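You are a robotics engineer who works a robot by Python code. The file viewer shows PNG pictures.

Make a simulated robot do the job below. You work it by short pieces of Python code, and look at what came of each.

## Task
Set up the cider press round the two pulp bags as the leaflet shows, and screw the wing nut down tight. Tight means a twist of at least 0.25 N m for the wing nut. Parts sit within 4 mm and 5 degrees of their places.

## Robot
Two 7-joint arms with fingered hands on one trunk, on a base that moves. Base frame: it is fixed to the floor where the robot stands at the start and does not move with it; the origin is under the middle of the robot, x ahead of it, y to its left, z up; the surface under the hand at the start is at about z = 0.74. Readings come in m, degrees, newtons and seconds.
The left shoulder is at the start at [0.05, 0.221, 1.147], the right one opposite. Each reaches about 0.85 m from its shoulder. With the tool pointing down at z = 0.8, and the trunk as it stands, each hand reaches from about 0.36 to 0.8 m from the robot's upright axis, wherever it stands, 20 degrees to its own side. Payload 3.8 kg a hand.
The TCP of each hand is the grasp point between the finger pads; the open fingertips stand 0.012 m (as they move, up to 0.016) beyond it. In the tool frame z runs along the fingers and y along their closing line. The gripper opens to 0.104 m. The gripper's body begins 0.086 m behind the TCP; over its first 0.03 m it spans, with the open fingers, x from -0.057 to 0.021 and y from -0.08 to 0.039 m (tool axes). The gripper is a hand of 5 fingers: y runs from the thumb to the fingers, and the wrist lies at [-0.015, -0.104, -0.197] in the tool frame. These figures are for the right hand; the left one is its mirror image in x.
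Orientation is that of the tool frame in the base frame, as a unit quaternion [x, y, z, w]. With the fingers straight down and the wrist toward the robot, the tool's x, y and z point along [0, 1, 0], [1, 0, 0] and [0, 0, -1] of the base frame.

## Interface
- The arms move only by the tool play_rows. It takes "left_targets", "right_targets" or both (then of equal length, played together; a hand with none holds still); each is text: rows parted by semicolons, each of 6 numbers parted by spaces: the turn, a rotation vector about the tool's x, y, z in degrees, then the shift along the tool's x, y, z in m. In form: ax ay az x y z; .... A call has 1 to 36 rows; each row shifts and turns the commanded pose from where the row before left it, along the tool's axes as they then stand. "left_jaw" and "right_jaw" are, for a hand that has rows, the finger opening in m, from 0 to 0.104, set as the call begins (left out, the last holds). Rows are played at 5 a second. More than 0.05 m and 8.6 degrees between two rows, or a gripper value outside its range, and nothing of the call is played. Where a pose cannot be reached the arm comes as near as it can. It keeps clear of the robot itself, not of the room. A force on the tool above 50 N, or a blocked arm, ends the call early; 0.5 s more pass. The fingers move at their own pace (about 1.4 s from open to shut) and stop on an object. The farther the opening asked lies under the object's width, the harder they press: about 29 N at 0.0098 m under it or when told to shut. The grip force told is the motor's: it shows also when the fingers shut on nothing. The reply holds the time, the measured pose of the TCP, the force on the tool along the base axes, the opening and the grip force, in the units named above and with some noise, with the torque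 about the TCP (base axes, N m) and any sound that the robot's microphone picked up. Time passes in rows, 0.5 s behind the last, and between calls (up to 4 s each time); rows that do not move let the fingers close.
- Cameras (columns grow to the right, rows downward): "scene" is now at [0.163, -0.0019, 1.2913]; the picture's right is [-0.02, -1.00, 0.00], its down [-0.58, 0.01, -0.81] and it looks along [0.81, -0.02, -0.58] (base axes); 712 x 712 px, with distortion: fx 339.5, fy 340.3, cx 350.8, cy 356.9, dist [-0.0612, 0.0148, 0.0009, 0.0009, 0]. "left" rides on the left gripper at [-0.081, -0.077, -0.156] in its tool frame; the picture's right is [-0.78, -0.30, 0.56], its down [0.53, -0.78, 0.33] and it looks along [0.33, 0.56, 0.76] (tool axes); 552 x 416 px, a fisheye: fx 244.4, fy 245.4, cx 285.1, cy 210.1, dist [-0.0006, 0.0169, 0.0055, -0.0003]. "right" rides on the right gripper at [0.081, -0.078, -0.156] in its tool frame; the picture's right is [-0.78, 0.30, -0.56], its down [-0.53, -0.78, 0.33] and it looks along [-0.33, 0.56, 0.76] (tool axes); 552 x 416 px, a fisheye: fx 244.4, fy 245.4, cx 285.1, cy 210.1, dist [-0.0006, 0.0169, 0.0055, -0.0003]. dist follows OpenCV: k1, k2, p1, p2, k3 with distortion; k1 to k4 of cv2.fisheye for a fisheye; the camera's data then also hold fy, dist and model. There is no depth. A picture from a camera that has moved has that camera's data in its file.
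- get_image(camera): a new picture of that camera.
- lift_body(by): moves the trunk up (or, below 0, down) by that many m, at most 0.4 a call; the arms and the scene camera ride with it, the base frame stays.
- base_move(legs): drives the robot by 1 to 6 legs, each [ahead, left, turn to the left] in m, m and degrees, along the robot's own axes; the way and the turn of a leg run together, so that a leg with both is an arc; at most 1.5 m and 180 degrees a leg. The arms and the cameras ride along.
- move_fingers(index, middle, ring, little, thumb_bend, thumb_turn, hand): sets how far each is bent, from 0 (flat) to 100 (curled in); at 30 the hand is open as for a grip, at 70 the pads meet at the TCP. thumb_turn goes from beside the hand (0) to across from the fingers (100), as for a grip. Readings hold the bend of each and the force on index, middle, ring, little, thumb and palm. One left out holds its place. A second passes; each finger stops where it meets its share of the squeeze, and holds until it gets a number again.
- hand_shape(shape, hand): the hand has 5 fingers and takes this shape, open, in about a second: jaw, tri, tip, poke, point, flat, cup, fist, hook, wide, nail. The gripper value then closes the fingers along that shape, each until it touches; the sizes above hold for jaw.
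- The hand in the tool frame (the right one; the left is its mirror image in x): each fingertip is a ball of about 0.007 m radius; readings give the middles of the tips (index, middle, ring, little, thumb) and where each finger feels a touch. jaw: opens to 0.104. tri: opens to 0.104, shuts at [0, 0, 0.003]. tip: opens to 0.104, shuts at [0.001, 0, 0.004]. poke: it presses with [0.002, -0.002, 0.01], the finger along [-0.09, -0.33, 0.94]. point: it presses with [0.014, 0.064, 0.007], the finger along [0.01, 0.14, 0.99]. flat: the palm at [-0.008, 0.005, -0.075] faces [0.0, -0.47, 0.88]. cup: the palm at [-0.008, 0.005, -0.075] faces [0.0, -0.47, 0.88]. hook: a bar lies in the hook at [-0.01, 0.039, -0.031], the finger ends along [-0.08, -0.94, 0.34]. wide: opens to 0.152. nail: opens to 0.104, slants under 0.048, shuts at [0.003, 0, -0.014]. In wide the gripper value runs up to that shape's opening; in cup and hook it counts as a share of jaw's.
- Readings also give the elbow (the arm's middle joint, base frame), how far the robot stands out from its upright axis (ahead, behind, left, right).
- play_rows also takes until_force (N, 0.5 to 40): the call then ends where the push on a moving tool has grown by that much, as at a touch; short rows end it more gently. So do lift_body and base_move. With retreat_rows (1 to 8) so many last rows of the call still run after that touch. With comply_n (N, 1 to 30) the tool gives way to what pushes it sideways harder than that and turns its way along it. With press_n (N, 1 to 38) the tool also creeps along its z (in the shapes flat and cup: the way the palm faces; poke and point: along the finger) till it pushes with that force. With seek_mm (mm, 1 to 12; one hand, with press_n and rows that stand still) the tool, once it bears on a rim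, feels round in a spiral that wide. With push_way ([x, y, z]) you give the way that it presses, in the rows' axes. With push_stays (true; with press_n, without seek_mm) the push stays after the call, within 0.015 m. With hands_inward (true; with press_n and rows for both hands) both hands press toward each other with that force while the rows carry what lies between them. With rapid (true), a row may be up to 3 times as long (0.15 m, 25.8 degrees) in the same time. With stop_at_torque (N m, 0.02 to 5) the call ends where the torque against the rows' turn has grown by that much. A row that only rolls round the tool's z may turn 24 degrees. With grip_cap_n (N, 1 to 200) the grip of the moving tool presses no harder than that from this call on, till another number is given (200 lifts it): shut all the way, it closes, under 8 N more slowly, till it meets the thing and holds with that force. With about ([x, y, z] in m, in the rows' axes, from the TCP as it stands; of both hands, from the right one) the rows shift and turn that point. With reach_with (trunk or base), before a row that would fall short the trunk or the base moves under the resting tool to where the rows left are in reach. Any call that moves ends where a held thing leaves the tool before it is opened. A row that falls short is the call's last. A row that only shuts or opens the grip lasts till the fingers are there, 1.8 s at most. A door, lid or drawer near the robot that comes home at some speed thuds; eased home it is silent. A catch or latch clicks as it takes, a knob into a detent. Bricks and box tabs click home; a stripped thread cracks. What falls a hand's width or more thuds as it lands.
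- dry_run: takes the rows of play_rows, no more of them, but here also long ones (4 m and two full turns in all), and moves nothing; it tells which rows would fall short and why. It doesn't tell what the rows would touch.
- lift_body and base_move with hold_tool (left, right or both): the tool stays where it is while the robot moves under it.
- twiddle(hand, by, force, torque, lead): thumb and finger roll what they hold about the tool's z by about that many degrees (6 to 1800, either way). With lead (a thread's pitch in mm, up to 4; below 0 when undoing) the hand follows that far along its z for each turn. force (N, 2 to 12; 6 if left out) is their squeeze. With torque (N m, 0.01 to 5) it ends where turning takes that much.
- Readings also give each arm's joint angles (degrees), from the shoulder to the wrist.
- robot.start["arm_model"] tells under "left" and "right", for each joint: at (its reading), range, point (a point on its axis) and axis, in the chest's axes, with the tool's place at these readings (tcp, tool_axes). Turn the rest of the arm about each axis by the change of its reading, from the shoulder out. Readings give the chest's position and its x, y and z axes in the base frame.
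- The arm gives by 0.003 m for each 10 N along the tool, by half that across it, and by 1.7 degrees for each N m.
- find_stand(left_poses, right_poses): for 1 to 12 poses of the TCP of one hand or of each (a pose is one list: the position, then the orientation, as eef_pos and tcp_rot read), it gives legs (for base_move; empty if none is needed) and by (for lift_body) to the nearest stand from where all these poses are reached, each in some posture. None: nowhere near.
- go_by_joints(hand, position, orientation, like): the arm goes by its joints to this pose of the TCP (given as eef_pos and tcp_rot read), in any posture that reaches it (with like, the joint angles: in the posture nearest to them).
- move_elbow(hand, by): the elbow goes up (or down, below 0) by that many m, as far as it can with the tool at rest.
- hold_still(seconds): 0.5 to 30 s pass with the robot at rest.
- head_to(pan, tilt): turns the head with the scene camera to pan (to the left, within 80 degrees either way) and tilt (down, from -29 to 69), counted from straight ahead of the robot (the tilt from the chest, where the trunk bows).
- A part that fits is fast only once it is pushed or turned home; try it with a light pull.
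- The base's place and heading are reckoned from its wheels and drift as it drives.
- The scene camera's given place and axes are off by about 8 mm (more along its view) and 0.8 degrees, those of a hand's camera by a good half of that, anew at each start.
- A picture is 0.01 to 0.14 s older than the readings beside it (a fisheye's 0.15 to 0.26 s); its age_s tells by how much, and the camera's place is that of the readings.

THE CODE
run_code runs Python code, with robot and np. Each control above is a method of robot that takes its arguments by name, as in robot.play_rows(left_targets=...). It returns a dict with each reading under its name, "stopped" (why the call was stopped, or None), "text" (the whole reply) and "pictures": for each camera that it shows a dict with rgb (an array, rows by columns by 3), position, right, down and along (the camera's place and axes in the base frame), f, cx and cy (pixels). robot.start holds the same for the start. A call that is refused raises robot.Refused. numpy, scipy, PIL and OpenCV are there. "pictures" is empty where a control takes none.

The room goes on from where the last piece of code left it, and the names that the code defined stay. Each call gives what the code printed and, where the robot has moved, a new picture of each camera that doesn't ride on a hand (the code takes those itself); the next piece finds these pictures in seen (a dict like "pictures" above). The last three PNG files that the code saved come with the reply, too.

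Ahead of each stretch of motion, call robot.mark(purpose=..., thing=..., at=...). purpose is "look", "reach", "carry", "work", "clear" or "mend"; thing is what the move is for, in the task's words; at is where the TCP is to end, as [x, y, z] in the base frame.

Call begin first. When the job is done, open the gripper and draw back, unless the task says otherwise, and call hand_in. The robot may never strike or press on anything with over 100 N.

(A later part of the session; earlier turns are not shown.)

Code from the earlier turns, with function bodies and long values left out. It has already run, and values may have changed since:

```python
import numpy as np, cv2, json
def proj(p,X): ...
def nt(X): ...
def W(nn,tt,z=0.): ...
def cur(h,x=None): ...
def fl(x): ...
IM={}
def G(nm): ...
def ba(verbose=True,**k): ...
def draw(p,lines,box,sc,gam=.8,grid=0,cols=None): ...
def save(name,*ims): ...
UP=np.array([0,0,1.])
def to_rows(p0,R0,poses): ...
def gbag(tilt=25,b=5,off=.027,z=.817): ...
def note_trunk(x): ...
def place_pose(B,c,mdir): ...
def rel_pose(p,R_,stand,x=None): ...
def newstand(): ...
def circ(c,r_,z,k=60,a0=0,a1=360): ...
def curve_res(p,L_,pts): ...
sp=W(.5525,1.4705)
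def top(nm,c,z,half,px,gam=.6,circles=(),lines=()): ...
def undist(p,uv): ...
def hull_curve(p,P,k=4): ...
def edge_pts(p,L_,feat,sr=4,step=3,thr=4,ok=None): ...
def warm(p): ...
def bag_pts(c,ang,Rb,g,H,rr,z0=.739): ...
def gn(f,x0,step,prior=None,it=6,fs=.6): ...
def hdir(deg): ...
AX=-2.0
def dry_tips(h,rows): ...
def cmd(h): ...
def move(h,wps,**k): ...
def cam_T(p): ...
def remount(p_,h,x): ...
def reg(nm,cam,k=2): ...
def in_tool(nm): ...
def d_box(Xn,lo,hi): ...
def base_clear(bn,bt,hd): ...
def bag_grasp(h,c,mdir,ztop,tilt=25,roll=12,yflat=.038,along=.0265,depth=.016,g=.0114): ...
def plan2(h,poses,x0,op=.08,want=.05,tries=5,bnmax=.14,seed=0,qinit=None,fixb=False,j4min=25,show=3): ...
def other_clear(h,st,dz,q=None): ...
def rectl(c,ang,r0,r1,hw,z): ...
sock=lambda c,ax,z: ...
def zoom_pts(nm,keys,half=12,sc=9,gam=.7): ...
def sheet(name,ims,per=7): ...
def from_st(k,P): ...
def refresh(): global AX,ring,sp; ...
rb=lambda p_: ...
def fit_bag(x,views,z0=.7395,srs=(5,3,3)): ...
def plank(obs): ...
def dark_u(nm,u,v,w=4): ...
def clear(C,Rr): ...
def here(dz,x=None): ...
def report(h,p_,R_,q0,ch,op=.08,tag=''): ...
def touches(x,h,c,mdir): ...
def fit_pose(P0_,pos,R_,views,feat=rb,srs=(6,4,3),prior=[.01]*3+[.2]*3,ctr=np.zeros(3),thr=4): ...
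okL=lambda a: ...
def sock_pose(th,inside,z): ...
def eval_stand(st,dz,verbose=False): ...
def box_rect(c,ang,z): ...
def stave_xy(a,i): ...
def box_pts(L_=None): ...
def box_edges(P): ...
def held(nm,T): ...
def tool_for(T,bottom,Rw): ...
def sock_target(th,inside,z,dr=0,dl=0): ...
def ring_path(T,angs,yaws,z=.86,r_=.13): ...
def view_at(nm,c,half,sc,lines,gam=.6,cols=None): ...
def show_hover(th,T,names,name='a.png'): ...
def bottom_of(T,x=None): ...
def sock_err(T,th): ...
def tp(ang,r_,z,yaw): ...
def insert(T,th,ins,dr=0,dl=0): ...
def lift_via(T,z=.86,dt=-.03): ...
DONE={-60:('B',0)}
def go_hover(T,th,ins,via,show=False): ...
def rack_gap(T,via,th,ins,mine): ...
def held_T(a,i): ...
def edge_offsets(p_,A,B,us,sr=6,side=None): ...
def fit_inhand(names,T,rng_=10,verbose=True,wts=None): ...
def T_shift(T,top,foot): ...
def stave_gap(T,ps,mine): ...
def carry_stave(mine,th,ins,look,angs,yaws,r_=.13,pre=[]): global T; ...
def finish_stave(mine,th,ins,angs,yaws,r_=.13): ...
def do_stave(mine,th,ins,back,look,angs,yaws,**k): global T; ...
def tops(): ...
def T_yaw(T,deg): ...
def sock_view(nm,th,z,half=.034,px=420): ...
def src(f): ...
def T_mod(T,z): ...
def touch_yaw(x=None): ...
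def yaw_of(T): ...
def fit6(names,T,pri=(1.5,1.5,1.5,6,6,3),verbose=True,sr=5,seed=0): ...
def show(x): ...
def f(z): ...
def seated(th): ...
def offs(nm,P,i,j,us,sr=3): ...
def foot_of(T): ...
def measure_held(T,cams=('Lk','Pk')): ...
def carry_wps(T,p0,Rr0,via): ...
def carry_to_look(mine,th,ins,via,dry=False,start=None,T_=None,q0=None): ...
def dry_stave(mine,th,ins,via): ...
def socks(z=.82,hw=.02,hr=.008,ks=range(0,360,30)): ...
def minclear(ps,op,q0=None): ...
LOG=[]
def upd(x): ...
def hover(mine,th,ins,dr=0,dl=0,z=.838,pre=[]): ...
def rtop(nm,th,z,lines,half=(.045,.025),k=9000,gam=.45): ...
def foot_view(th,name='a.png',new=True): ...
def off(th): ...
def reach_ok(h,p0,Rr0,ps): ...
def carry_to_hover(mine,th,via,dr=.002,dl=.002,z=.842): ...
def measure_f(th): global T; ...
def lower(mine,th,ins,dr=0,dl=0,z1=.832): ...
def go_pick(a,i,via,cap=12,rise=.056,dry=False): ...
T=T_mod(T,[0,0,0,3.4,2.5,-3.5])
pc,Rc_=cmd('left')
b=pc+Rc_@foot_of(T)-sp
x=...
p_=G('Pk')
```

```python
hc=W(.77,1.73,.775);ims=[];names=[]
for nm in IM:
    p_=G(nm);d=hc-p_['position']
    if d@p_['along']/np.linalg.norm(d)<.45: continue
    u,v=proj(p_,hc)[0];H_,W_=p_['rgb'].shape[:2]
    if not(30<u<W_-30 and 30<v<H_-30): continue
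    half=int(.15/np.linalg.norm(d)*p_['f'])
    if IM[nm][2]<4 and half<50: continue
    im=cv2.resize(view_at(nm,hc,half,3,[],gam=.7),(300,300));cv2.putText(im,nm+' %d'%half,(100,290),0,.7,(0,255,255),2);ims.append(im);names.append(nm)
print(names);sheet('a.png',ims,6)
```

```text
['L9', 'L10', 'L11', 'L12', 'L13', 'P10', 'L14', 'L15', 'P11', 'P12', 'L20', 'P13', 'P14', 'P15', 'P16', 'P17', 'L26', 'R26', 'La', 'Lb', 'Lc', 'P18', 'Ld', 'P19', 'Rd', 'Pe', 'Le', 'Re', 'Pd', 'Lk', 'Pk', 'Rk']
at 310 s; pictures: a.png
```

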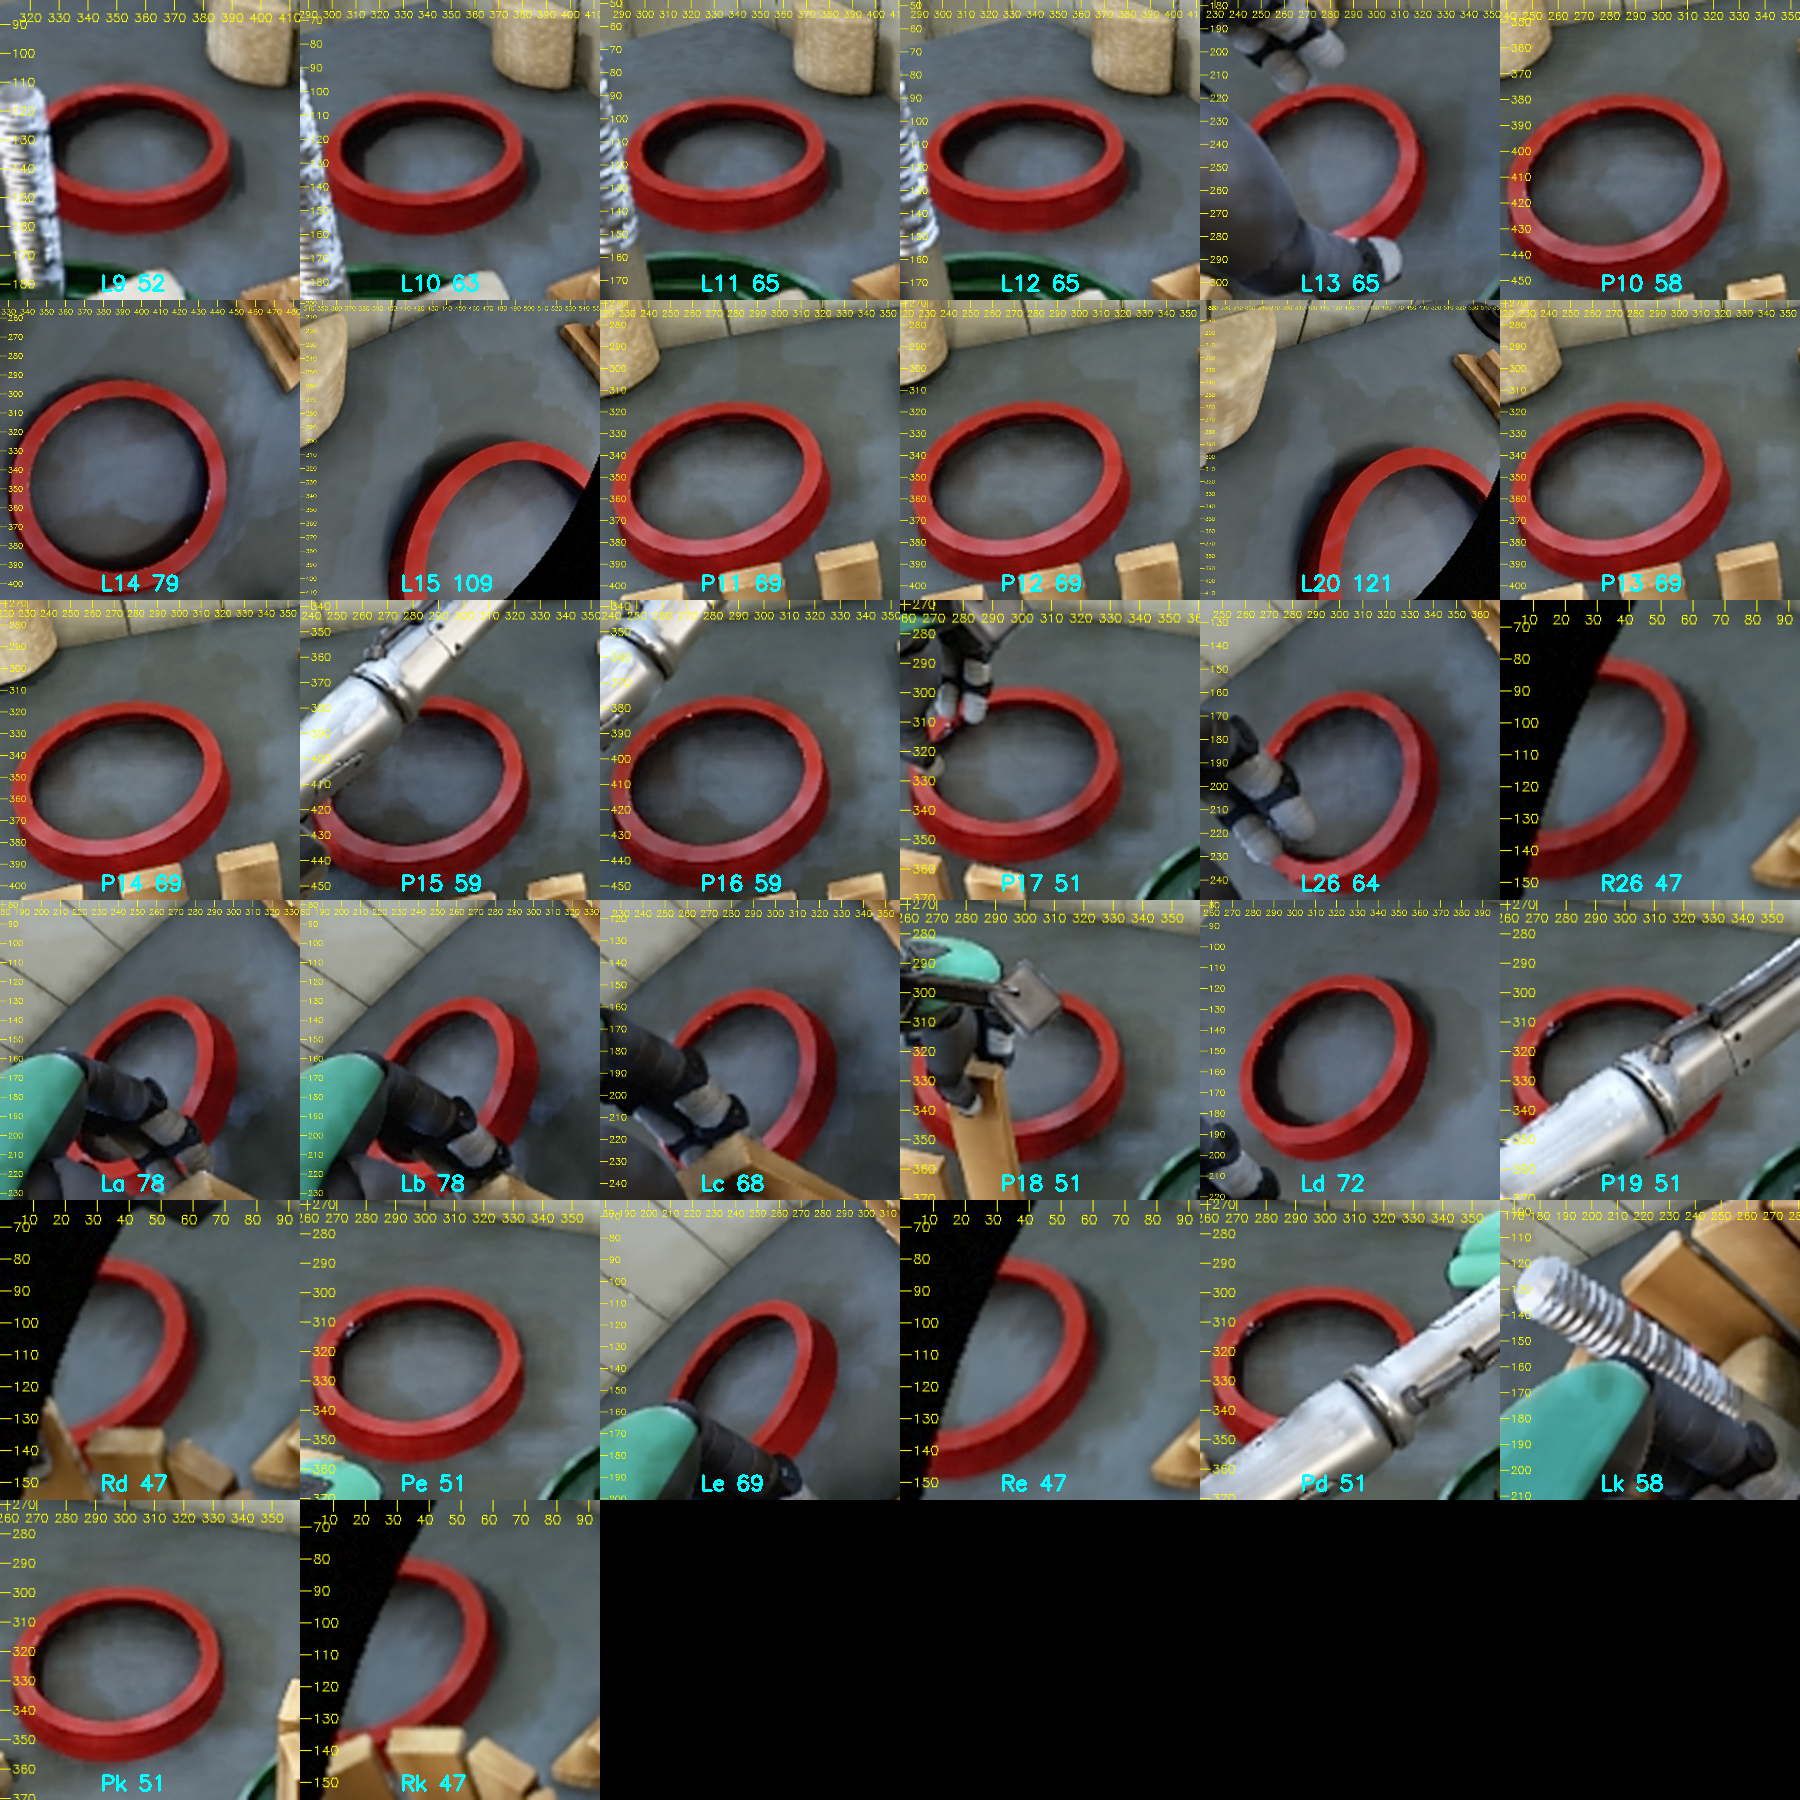

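```python
red=lambda p_:p_['rgb'][...,0]*1.-p_['rgb'][...,1]
lum=lambda p_:p_['rgb'][...,0]*1.+p_['rgb'][...,1]
ZT=.7392
views=['Pe','Ld','L14','P12','L10','P16']
def hoop_curves(x,nm,k=0):
    c=W(x[0]+(x[6+2*k] if k>=0 else 0),x[1]+(x[7+2*k] if k>=0 else 0));p_=G(nm);d=nt(p_['position']-c);az=np.degrees(np.arctan2(d[1],d[0]))
    out={'sil':hull_curve(p_,np.vstack([circ(c,x[3],x[2]),circ(c,x[5],ZT)])),'in':circ(c,x[4],x[2],40,az-65,az+65)}
    if np.hypot(d[0],d[1])>.2: out['topnear']=circ(c,x[3],x[2],40,az-55,az+55);out['infar']=circ(c,x[4],x[2],40,az+130,az+230)
    return out
x=np.r_[.765,1.745,.779,.105,.087,.108,np.zeros(2*len(views))]
for sr in (8,4,2.5,2):
    E={}
    for k,nm in enumerate(views):
        p_=G(nm)
        for key,L_ in hoop_curves(x,nm,k).items():
            if sr>3 and key in('topnear','infar'): continue
            ft={'sil':red(p_),'in':-red(p_),'topnear':lum(p_),'infar':-lum(p_)}[key]
            E[k,key]=edge_pts(p_,L_,ft,sr=sr,step=4,thr=4)
    def f(x):
        o=[x[6:]/.002]
        for k,nm in enumerate(views):
            cv_=hoop_curves(x,nm,k);o+=[curve_res(G(nm),cv_[key],E[k,key]) for key in cv_ if (k,key) in E and len(E[k,key])]
        return np.concatenate(o)
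    x,e=gn(f,x,[3e-4]*len(x),it=3);print(x[:6].round(4),(x[6:]*1e3).round(1),np.median(abs(e)).round(2))
HP=x.copy()
ims=[]
for k,nm in enumerate(views):
    c=W(x[0]+x[6+2*k],x[1]+x[7+2*k],.76);half=int(.135/np.linalg.norm(c-G(nm)['position'])*G(nm)['f'])
    ims.append(cv2.resize(view_at(nm,c,half,5,[circ(c,x[3],x[2]),circ(c,x[4],x[2]),circ(c,x[5],ZT)],gam=.55,cols=[(0,255,255)]*3),(560,560)))
sheet('a.png',ims,3)
```

```text
[0.7592 1.7641 0.7743 0.1017 0.0835 0.1041] [-0.1  0.5  0.5  1.3  0.7 -0.7  1.2 -4.1 -1.  -0.3 -1.6  0.1] 0.41
[0.7585 1.7666 0.7744 0.1006 0.0843 0.1048] [ 0.7 -0.3  1.2  0.9  0.7  0.9 -1.4 -0.9 -0.5 -1.1 -1.2  0. ] 0.12
[0.7591 1.767  0.7731 0.1009 0.0843 0.106 ] [ 1.3 -0.3  1.1  1.6  0.1  0.8 -1.1 -0.5 -0.5 -0.1 -0.5 -0.4] 0.09
[0.759  1.767  0.773  0.1009 0.0843 0.1061] [ 1.4 -0.3  1.2  1.7  0.1  0.7 -1.  -0.5 -0.4 -0.  -0.4 -0.5] 0.08
at 310 s; pictures: a.png
```

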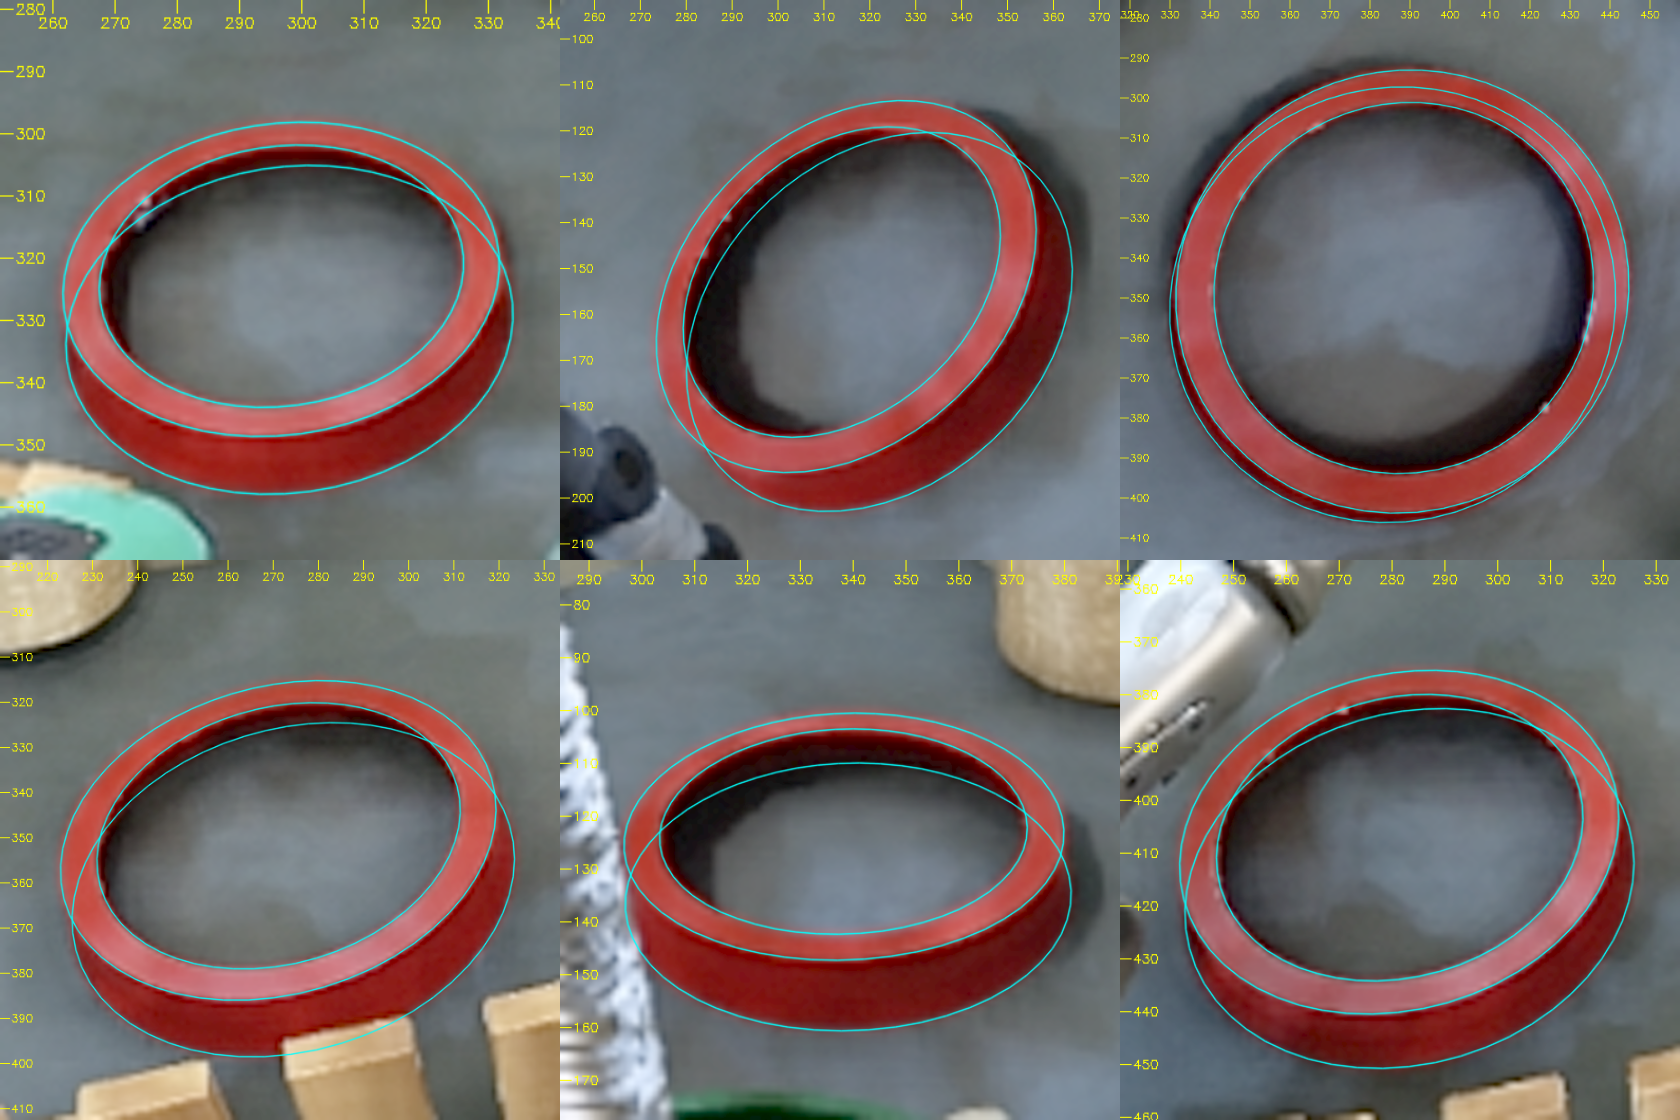

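```python
def best_views(c,size,k=12,px=300,minc=.4):
    out=[]
    for nm in IM:
        p_=G(nm);d=c-p_['position']
        if d@p_['along']/np.linalg.norm(d)<minc: continue
        u,v=proj(p_,c)[0];H_,W_=p_['rgb'].shape[:2];half=int(size/np.linalg.norm(d)*p_['f'])
        if not(half*.7<u<W_-half*.7 and half*.7<v<H_-half*.7): continue
        if p_['rgb'][int(v),int(u)].max()<8: continue
        out.append((-half,nm,p_['position']))
    out.sort(key=lambda a:a[0]);sel=[]
    for h_,nm,pos in out:
        if all(np.linalg.norm(pos-b[2])>.05 for b in sel): sel.append((h_,nm,pos))
    ims=[]
    for h_,nm,_ in sel[:k]:
        im=cv2.resize(view_at(nm,c,-h_,max(2,px//(-2*h_)+1),[],gam=.7),(px,px));cv2.putText(im,nm+' %d'%-h_,(px//3,px-10),0,.7,(0,255,255),2);ims.append(im)
    return ims
sheet('a.png',best_views(W(.83,1.51,.755),.11,18),6)
sheet('b.png',best_views(W(.88,1.15,.755),.11,12)+best_views(W(.92,1.345,.75),.07,6),6)
sheet('c.png',best_views(W(.58,1.89,.755),.09,6)+best_views(W(.85,1.01,.755),.1,6)+best_views(W(.57,1.27,.755),.06,6),6)
```

```text
at 310 s; pictures: a.png, b.png, c.png
```

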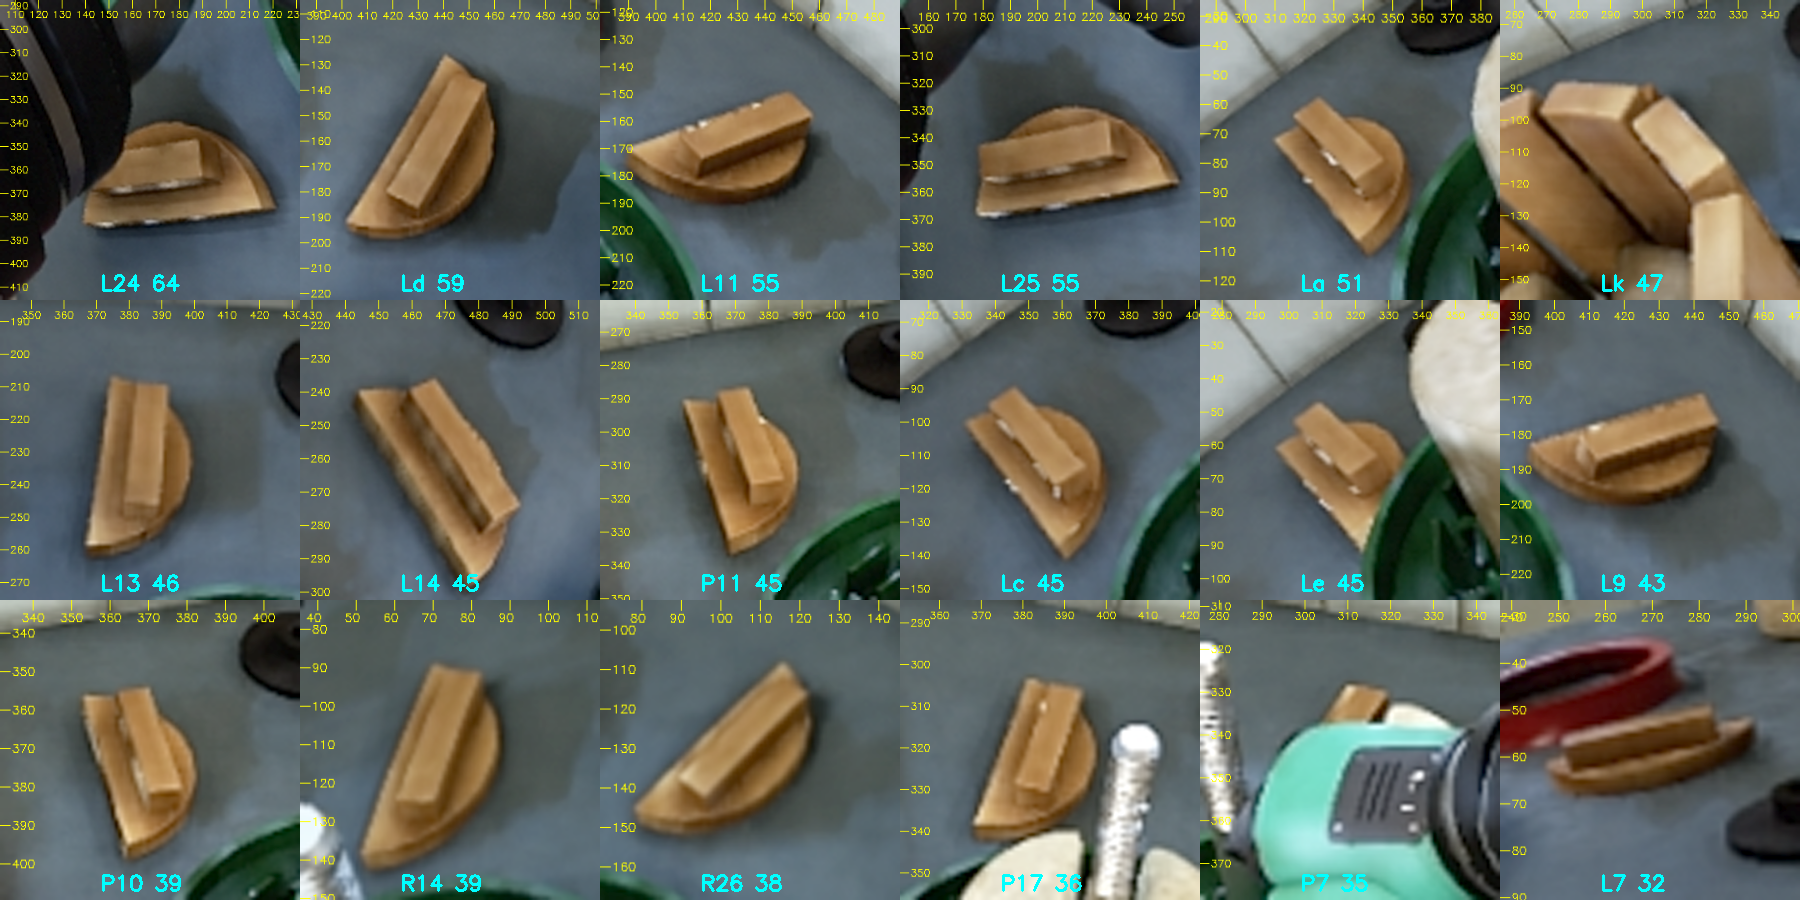

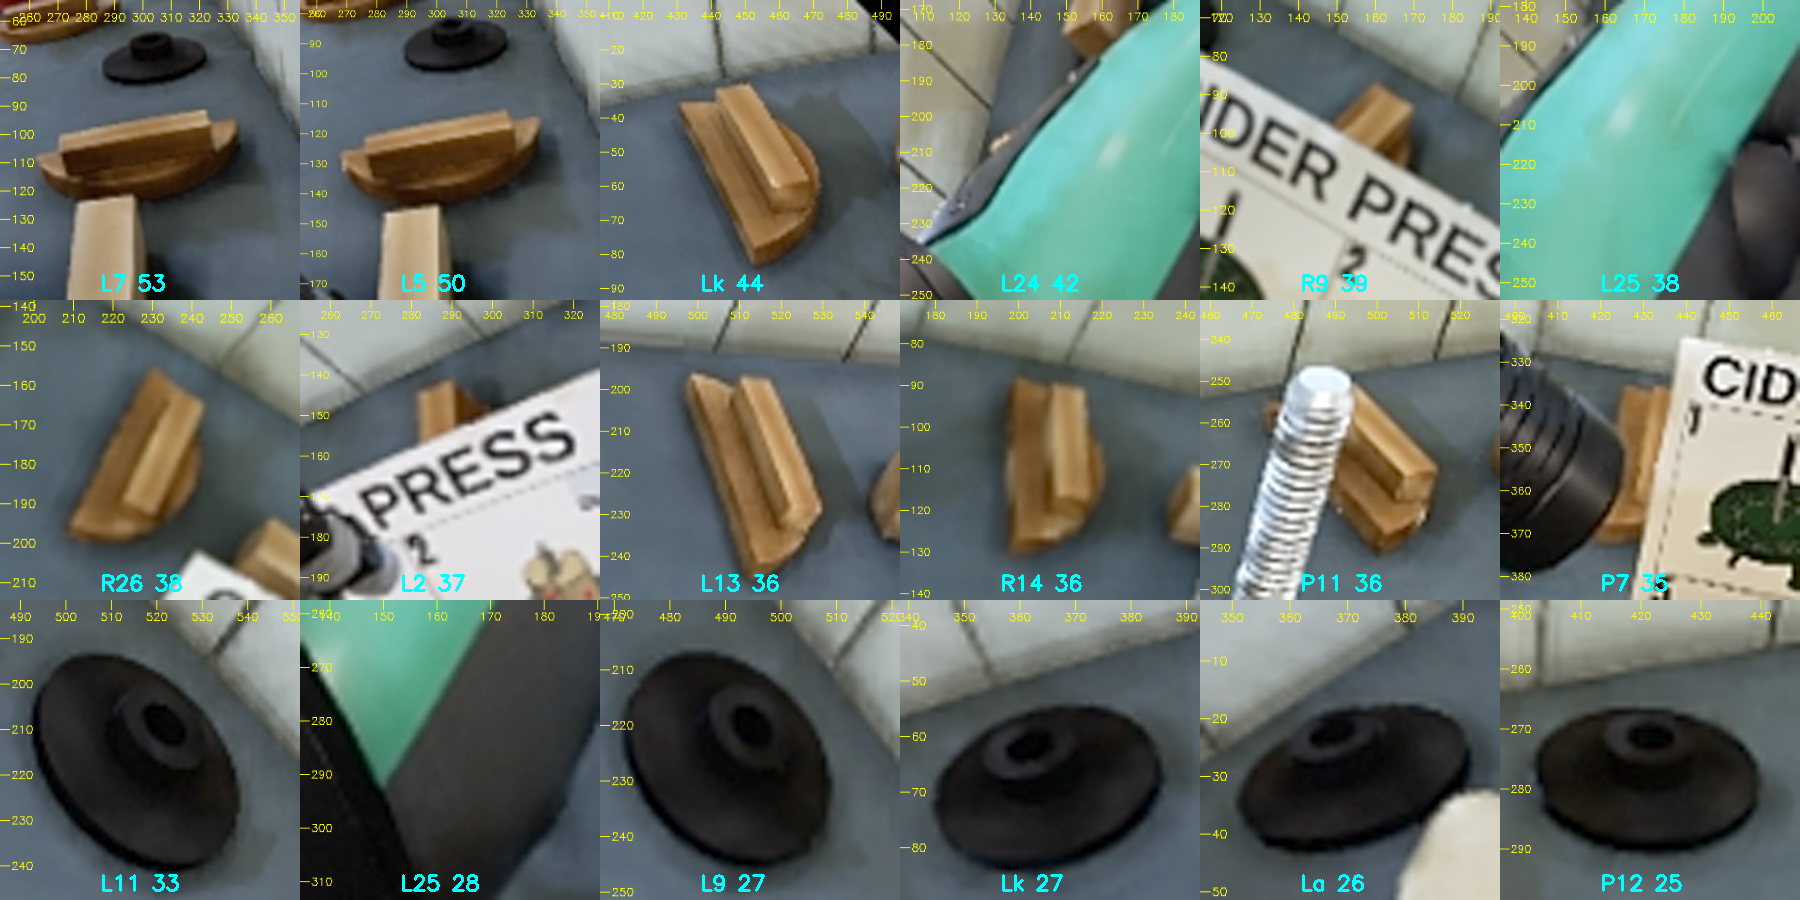

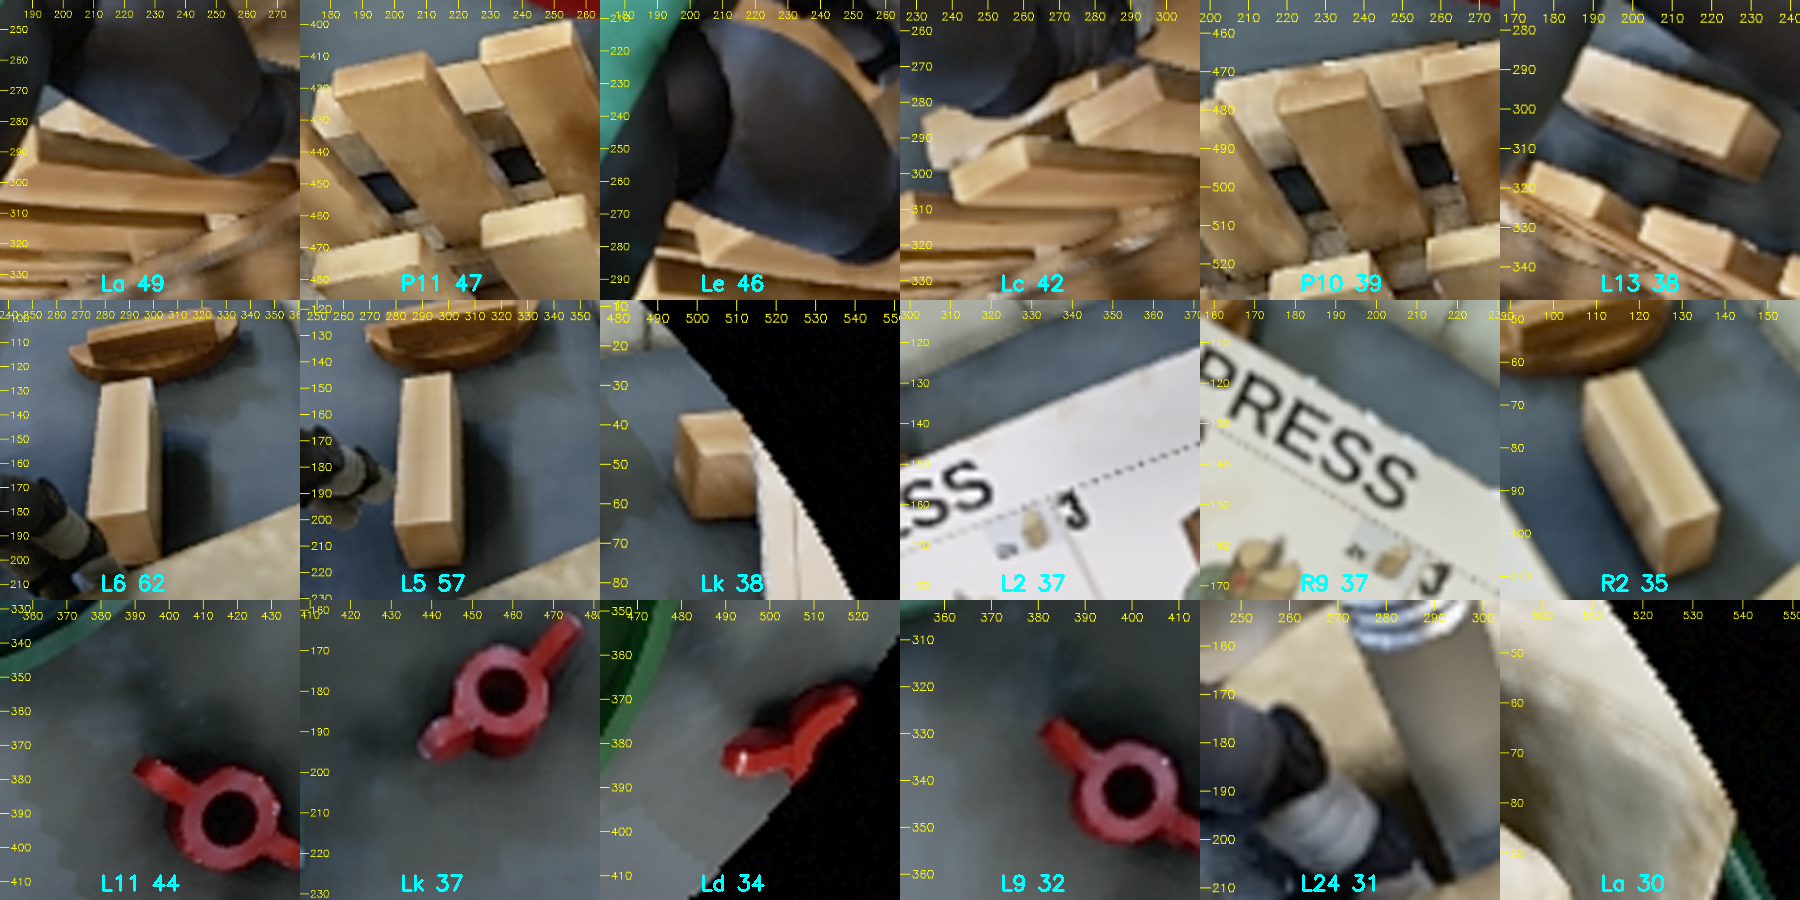

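```python
c=W(.825,1.515,.755);ims=[]
for nm,half in (('Ld',45),('L11',45),('L25',45),('La',36),('P11',30),('L13',36)):
    ims.append(view_at(nm,c,half,540//(2*half),[],gam=.75)[:540,:540])
ims=[np.pad(i,((0,540-i.shape[0]),(0,540-i.shape[1]),(0,0))) for i in ims]
sheet('a.png',ims,3)
for nm,half in (('Ld',45),('L11',45),('L25',45),('La',36),('P11',30),('L13',36)):
    u,v=proj(G(nm),c)[0];print(nm,int(u-half),int(v-half),540//(2*half))
```

```text
Ld 394 120 6
L11 386 125 6
L25 162 302 6
La 300 42 7
P11 344 278 9
L13 349 196 7
at 310 s; pictures: a.png
```

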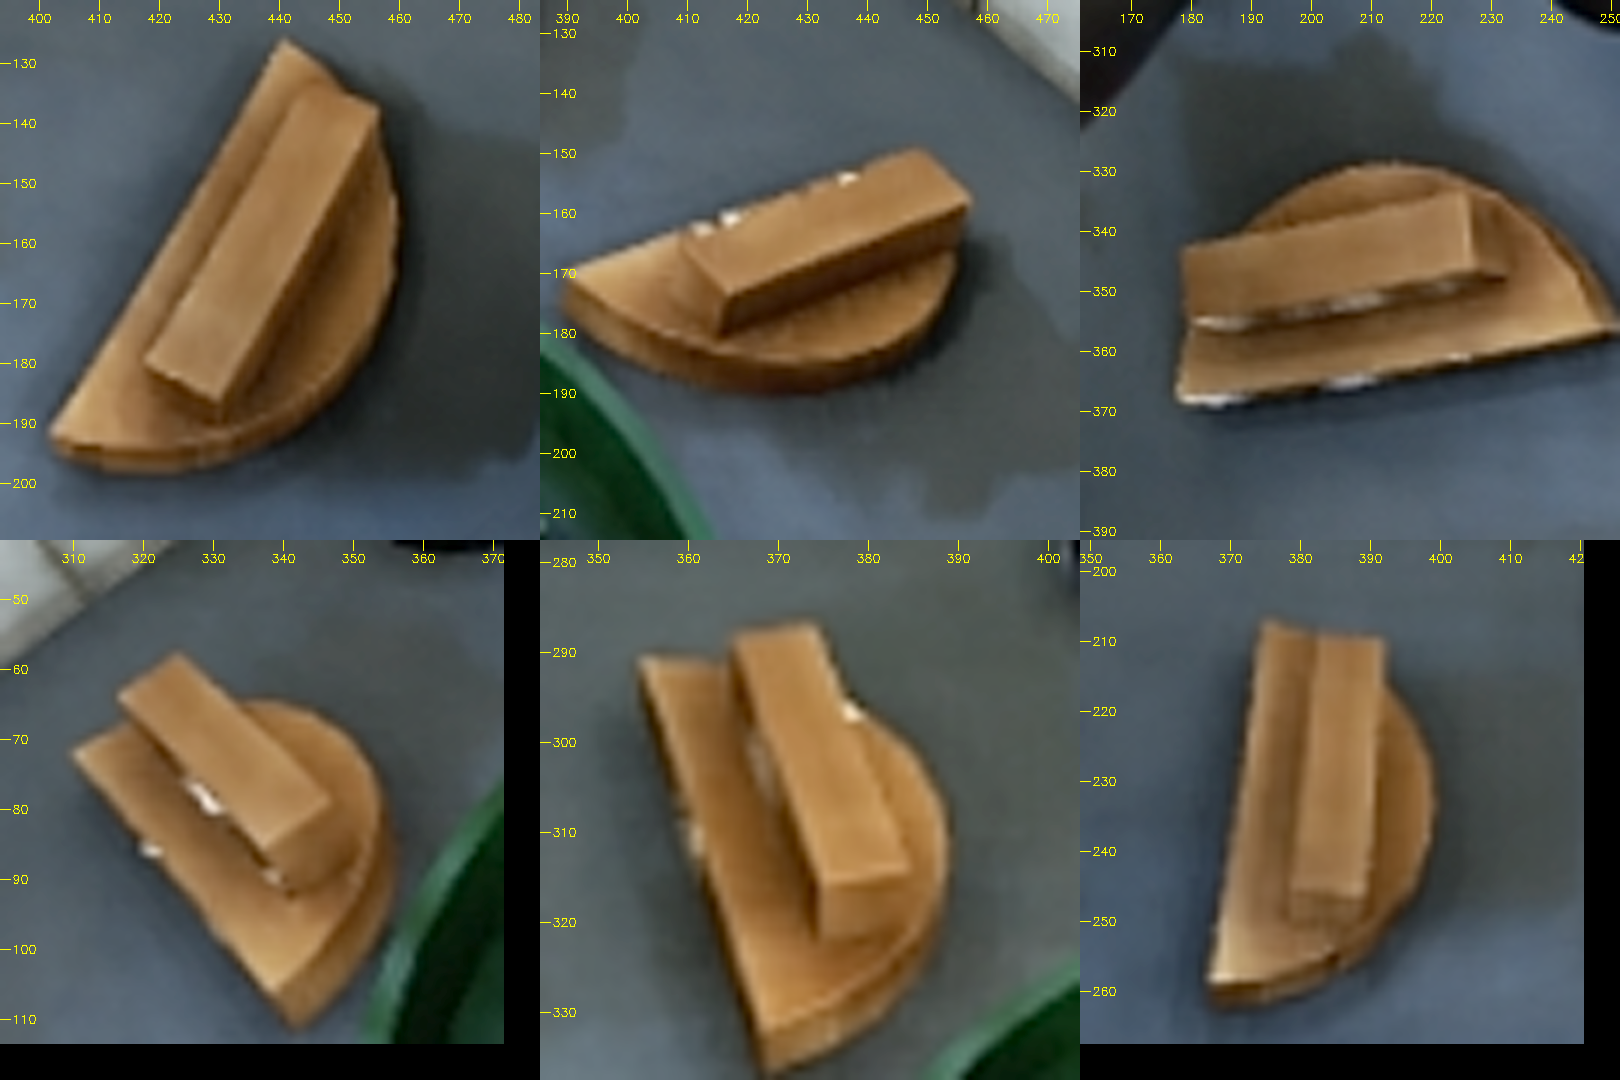

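```python
tiles={'Ld':(0,0,394,120,6),'L11':(540,0,386,125,6),'L25':(1080,0,162,302,6),'La':(0,540,300,42,7),'P11':(540,540,344,278,9),'L13':(1080,540,349,196,7)}
raw={'Ld':dict(A=(285,37),B=(50,437),C2=(379,107),C3=(220,402),C4=(143,358),arc=[(398,220),(370,305),(280,408)]),
'L11':dict(B=(562,278),C1=(920,147),C2=(972,197),C3=(725,297),C4=(677,232),C3b=(720,337),arc=[(780,358),(900,328),(650,328)],arcb=[(790,394),(900,360)]),
'L25':dict(A=(1176,403),C1=(1188,315),C2=(1180,248),C3=(1466,192),C4=(1474,268),C4b=(1507,277),B=(1597,325),arc=[(1390,160),(1290,192)]),
'La':dict(A=(72,753),B=(272,993),Bb=(297,1030),C1=(118,695),C2=(179,652),C3=(330,800),C4=(268,850),C4b=(292,895),arc=[(290,702),(375,790)]),
'P11':dict(A=(638,658),B=(765,1037),Bb=(765,1080),C1=(730,632),C2=(815,622),C3=(909,872),C4=(822,884),C4b=(822,942),arc=[(948,850),(895,740)]),
'L13':dict(A=(1265,620),B=(1210,980),Bb=(1210,1003),C1=(1318,632),C2=(1384,637),C3=(1366,897),C4=(1295,888),arc=[(1434,800)])}
def untile(tl,q): q=np.array(q,float);return (q-tl[:2])/tl[4]+tl[2:4]-.5
def board_local(s_):
    R_,d,h,e,L_,w_,H_=s_;c=np.sqrt(R_**2-d*d);a=np.linspace(-1,1,31)*np.arccos(d/R_)
    # x: towards the arc, y: along the flat edge, z up from the board's underside
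    arc=np.stack([R_*np.cos(a),R_*np.sin(a),0*a],1)
    return dict(A=[d,c,h],B=[d,-c,h],Bb=[d,-c,0],Ab=[d,c,0],C1=[e-w_,L_,H_],C2=[e+w_,L_,H_],C3=[e+w_,-L_,H_],C4=[e-w_,-L_,H_],C1b=[e-w_,L_,h],C2b=[e+w_,L_,h],C3b=[e+w_,-L_,h],C4b=[e-w_,-L_,h],arc=arc+[0,0,h],arcb=arc)
def Rz_(a): return np.stack([hdir(a),hdir(a+90),UP],1)
def board_world(s_,pos,R_): return {k:np.array(v)@R_.T+pos for k,v in board_local(s_).items()}
def board_lines(B): return [B['arc'],B['arcb']]+[np.array([B[k] for k in ks.split()]) for ks in ('A B','Ab Bb','A Ab','B Bb','C1 C2','C2 C3','C3 C4','C4 C1','C1b C2b','C2b C3b','C3b C4b','C4b C1b','C1 C1b','C2 C2b','C3 C3b','C4 C4b')]
def f(x):
    o=[x[10:]/.0015]
    for k,(nm,d) in enumerate(raw.items()):
        B=board_world(x[3:10],W(x[0]+x[10+2*k],x[1]+x[11+2*k],ZT),Rz_(x[2]))
        for key,q in d.items():
            q=untile(np.array(tiles[nm]),q);o.append(curve_res(G(nm),B[key],q) if key.startswith('arc') else proj(G(nm),B[key])[0]-q)
    return np.concatenate(o)
x,e=gn(f,np.r_[.825,1.55,-90,.078,.012,.012,.04,.05,.011,.032,np.zeros(12)],[3e-4,3e-4,.3]+[3e-4]*19,it=12);print(x[:10].round(4),(x[10:]*1e3).round(1),np.median(abs(e)).round(2),abs(e).max().round(1))
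BS=x[3:10].copy();B1=x[:3].copy()
ims=[]
for k,(nm,half) in enumerate((('Ld',45),('L11',45),('L25',45),('La',36),('P11',30),('L13',36))):
    im=view_at(nm,c,half,540//(2*half),board_lines(board_world(BS,W(x[0]+x[10+2*k],x[1]+x[11+2*k],ZT),Rz_(x[2]))),gam=.75)[:540,:540];ims.append(np.pad(im,((0,540-im.shape[0]),(0,540-im.shape[1]),(0,0))))
sheet('a.png',ims,3)
```

```text
[  0.8288   1.5595 -95.8628   0.0773   0.0124   0.0186   0.0444   0.0518   0.0116   0.0397] [ 0.7  1.7 -0.1  0.5 -1.  -1.4  1.3  0.3 -0.3 -0.3 -0.1 -0.4] 0.29 1.7
at 310 s; pictures: a.png
```

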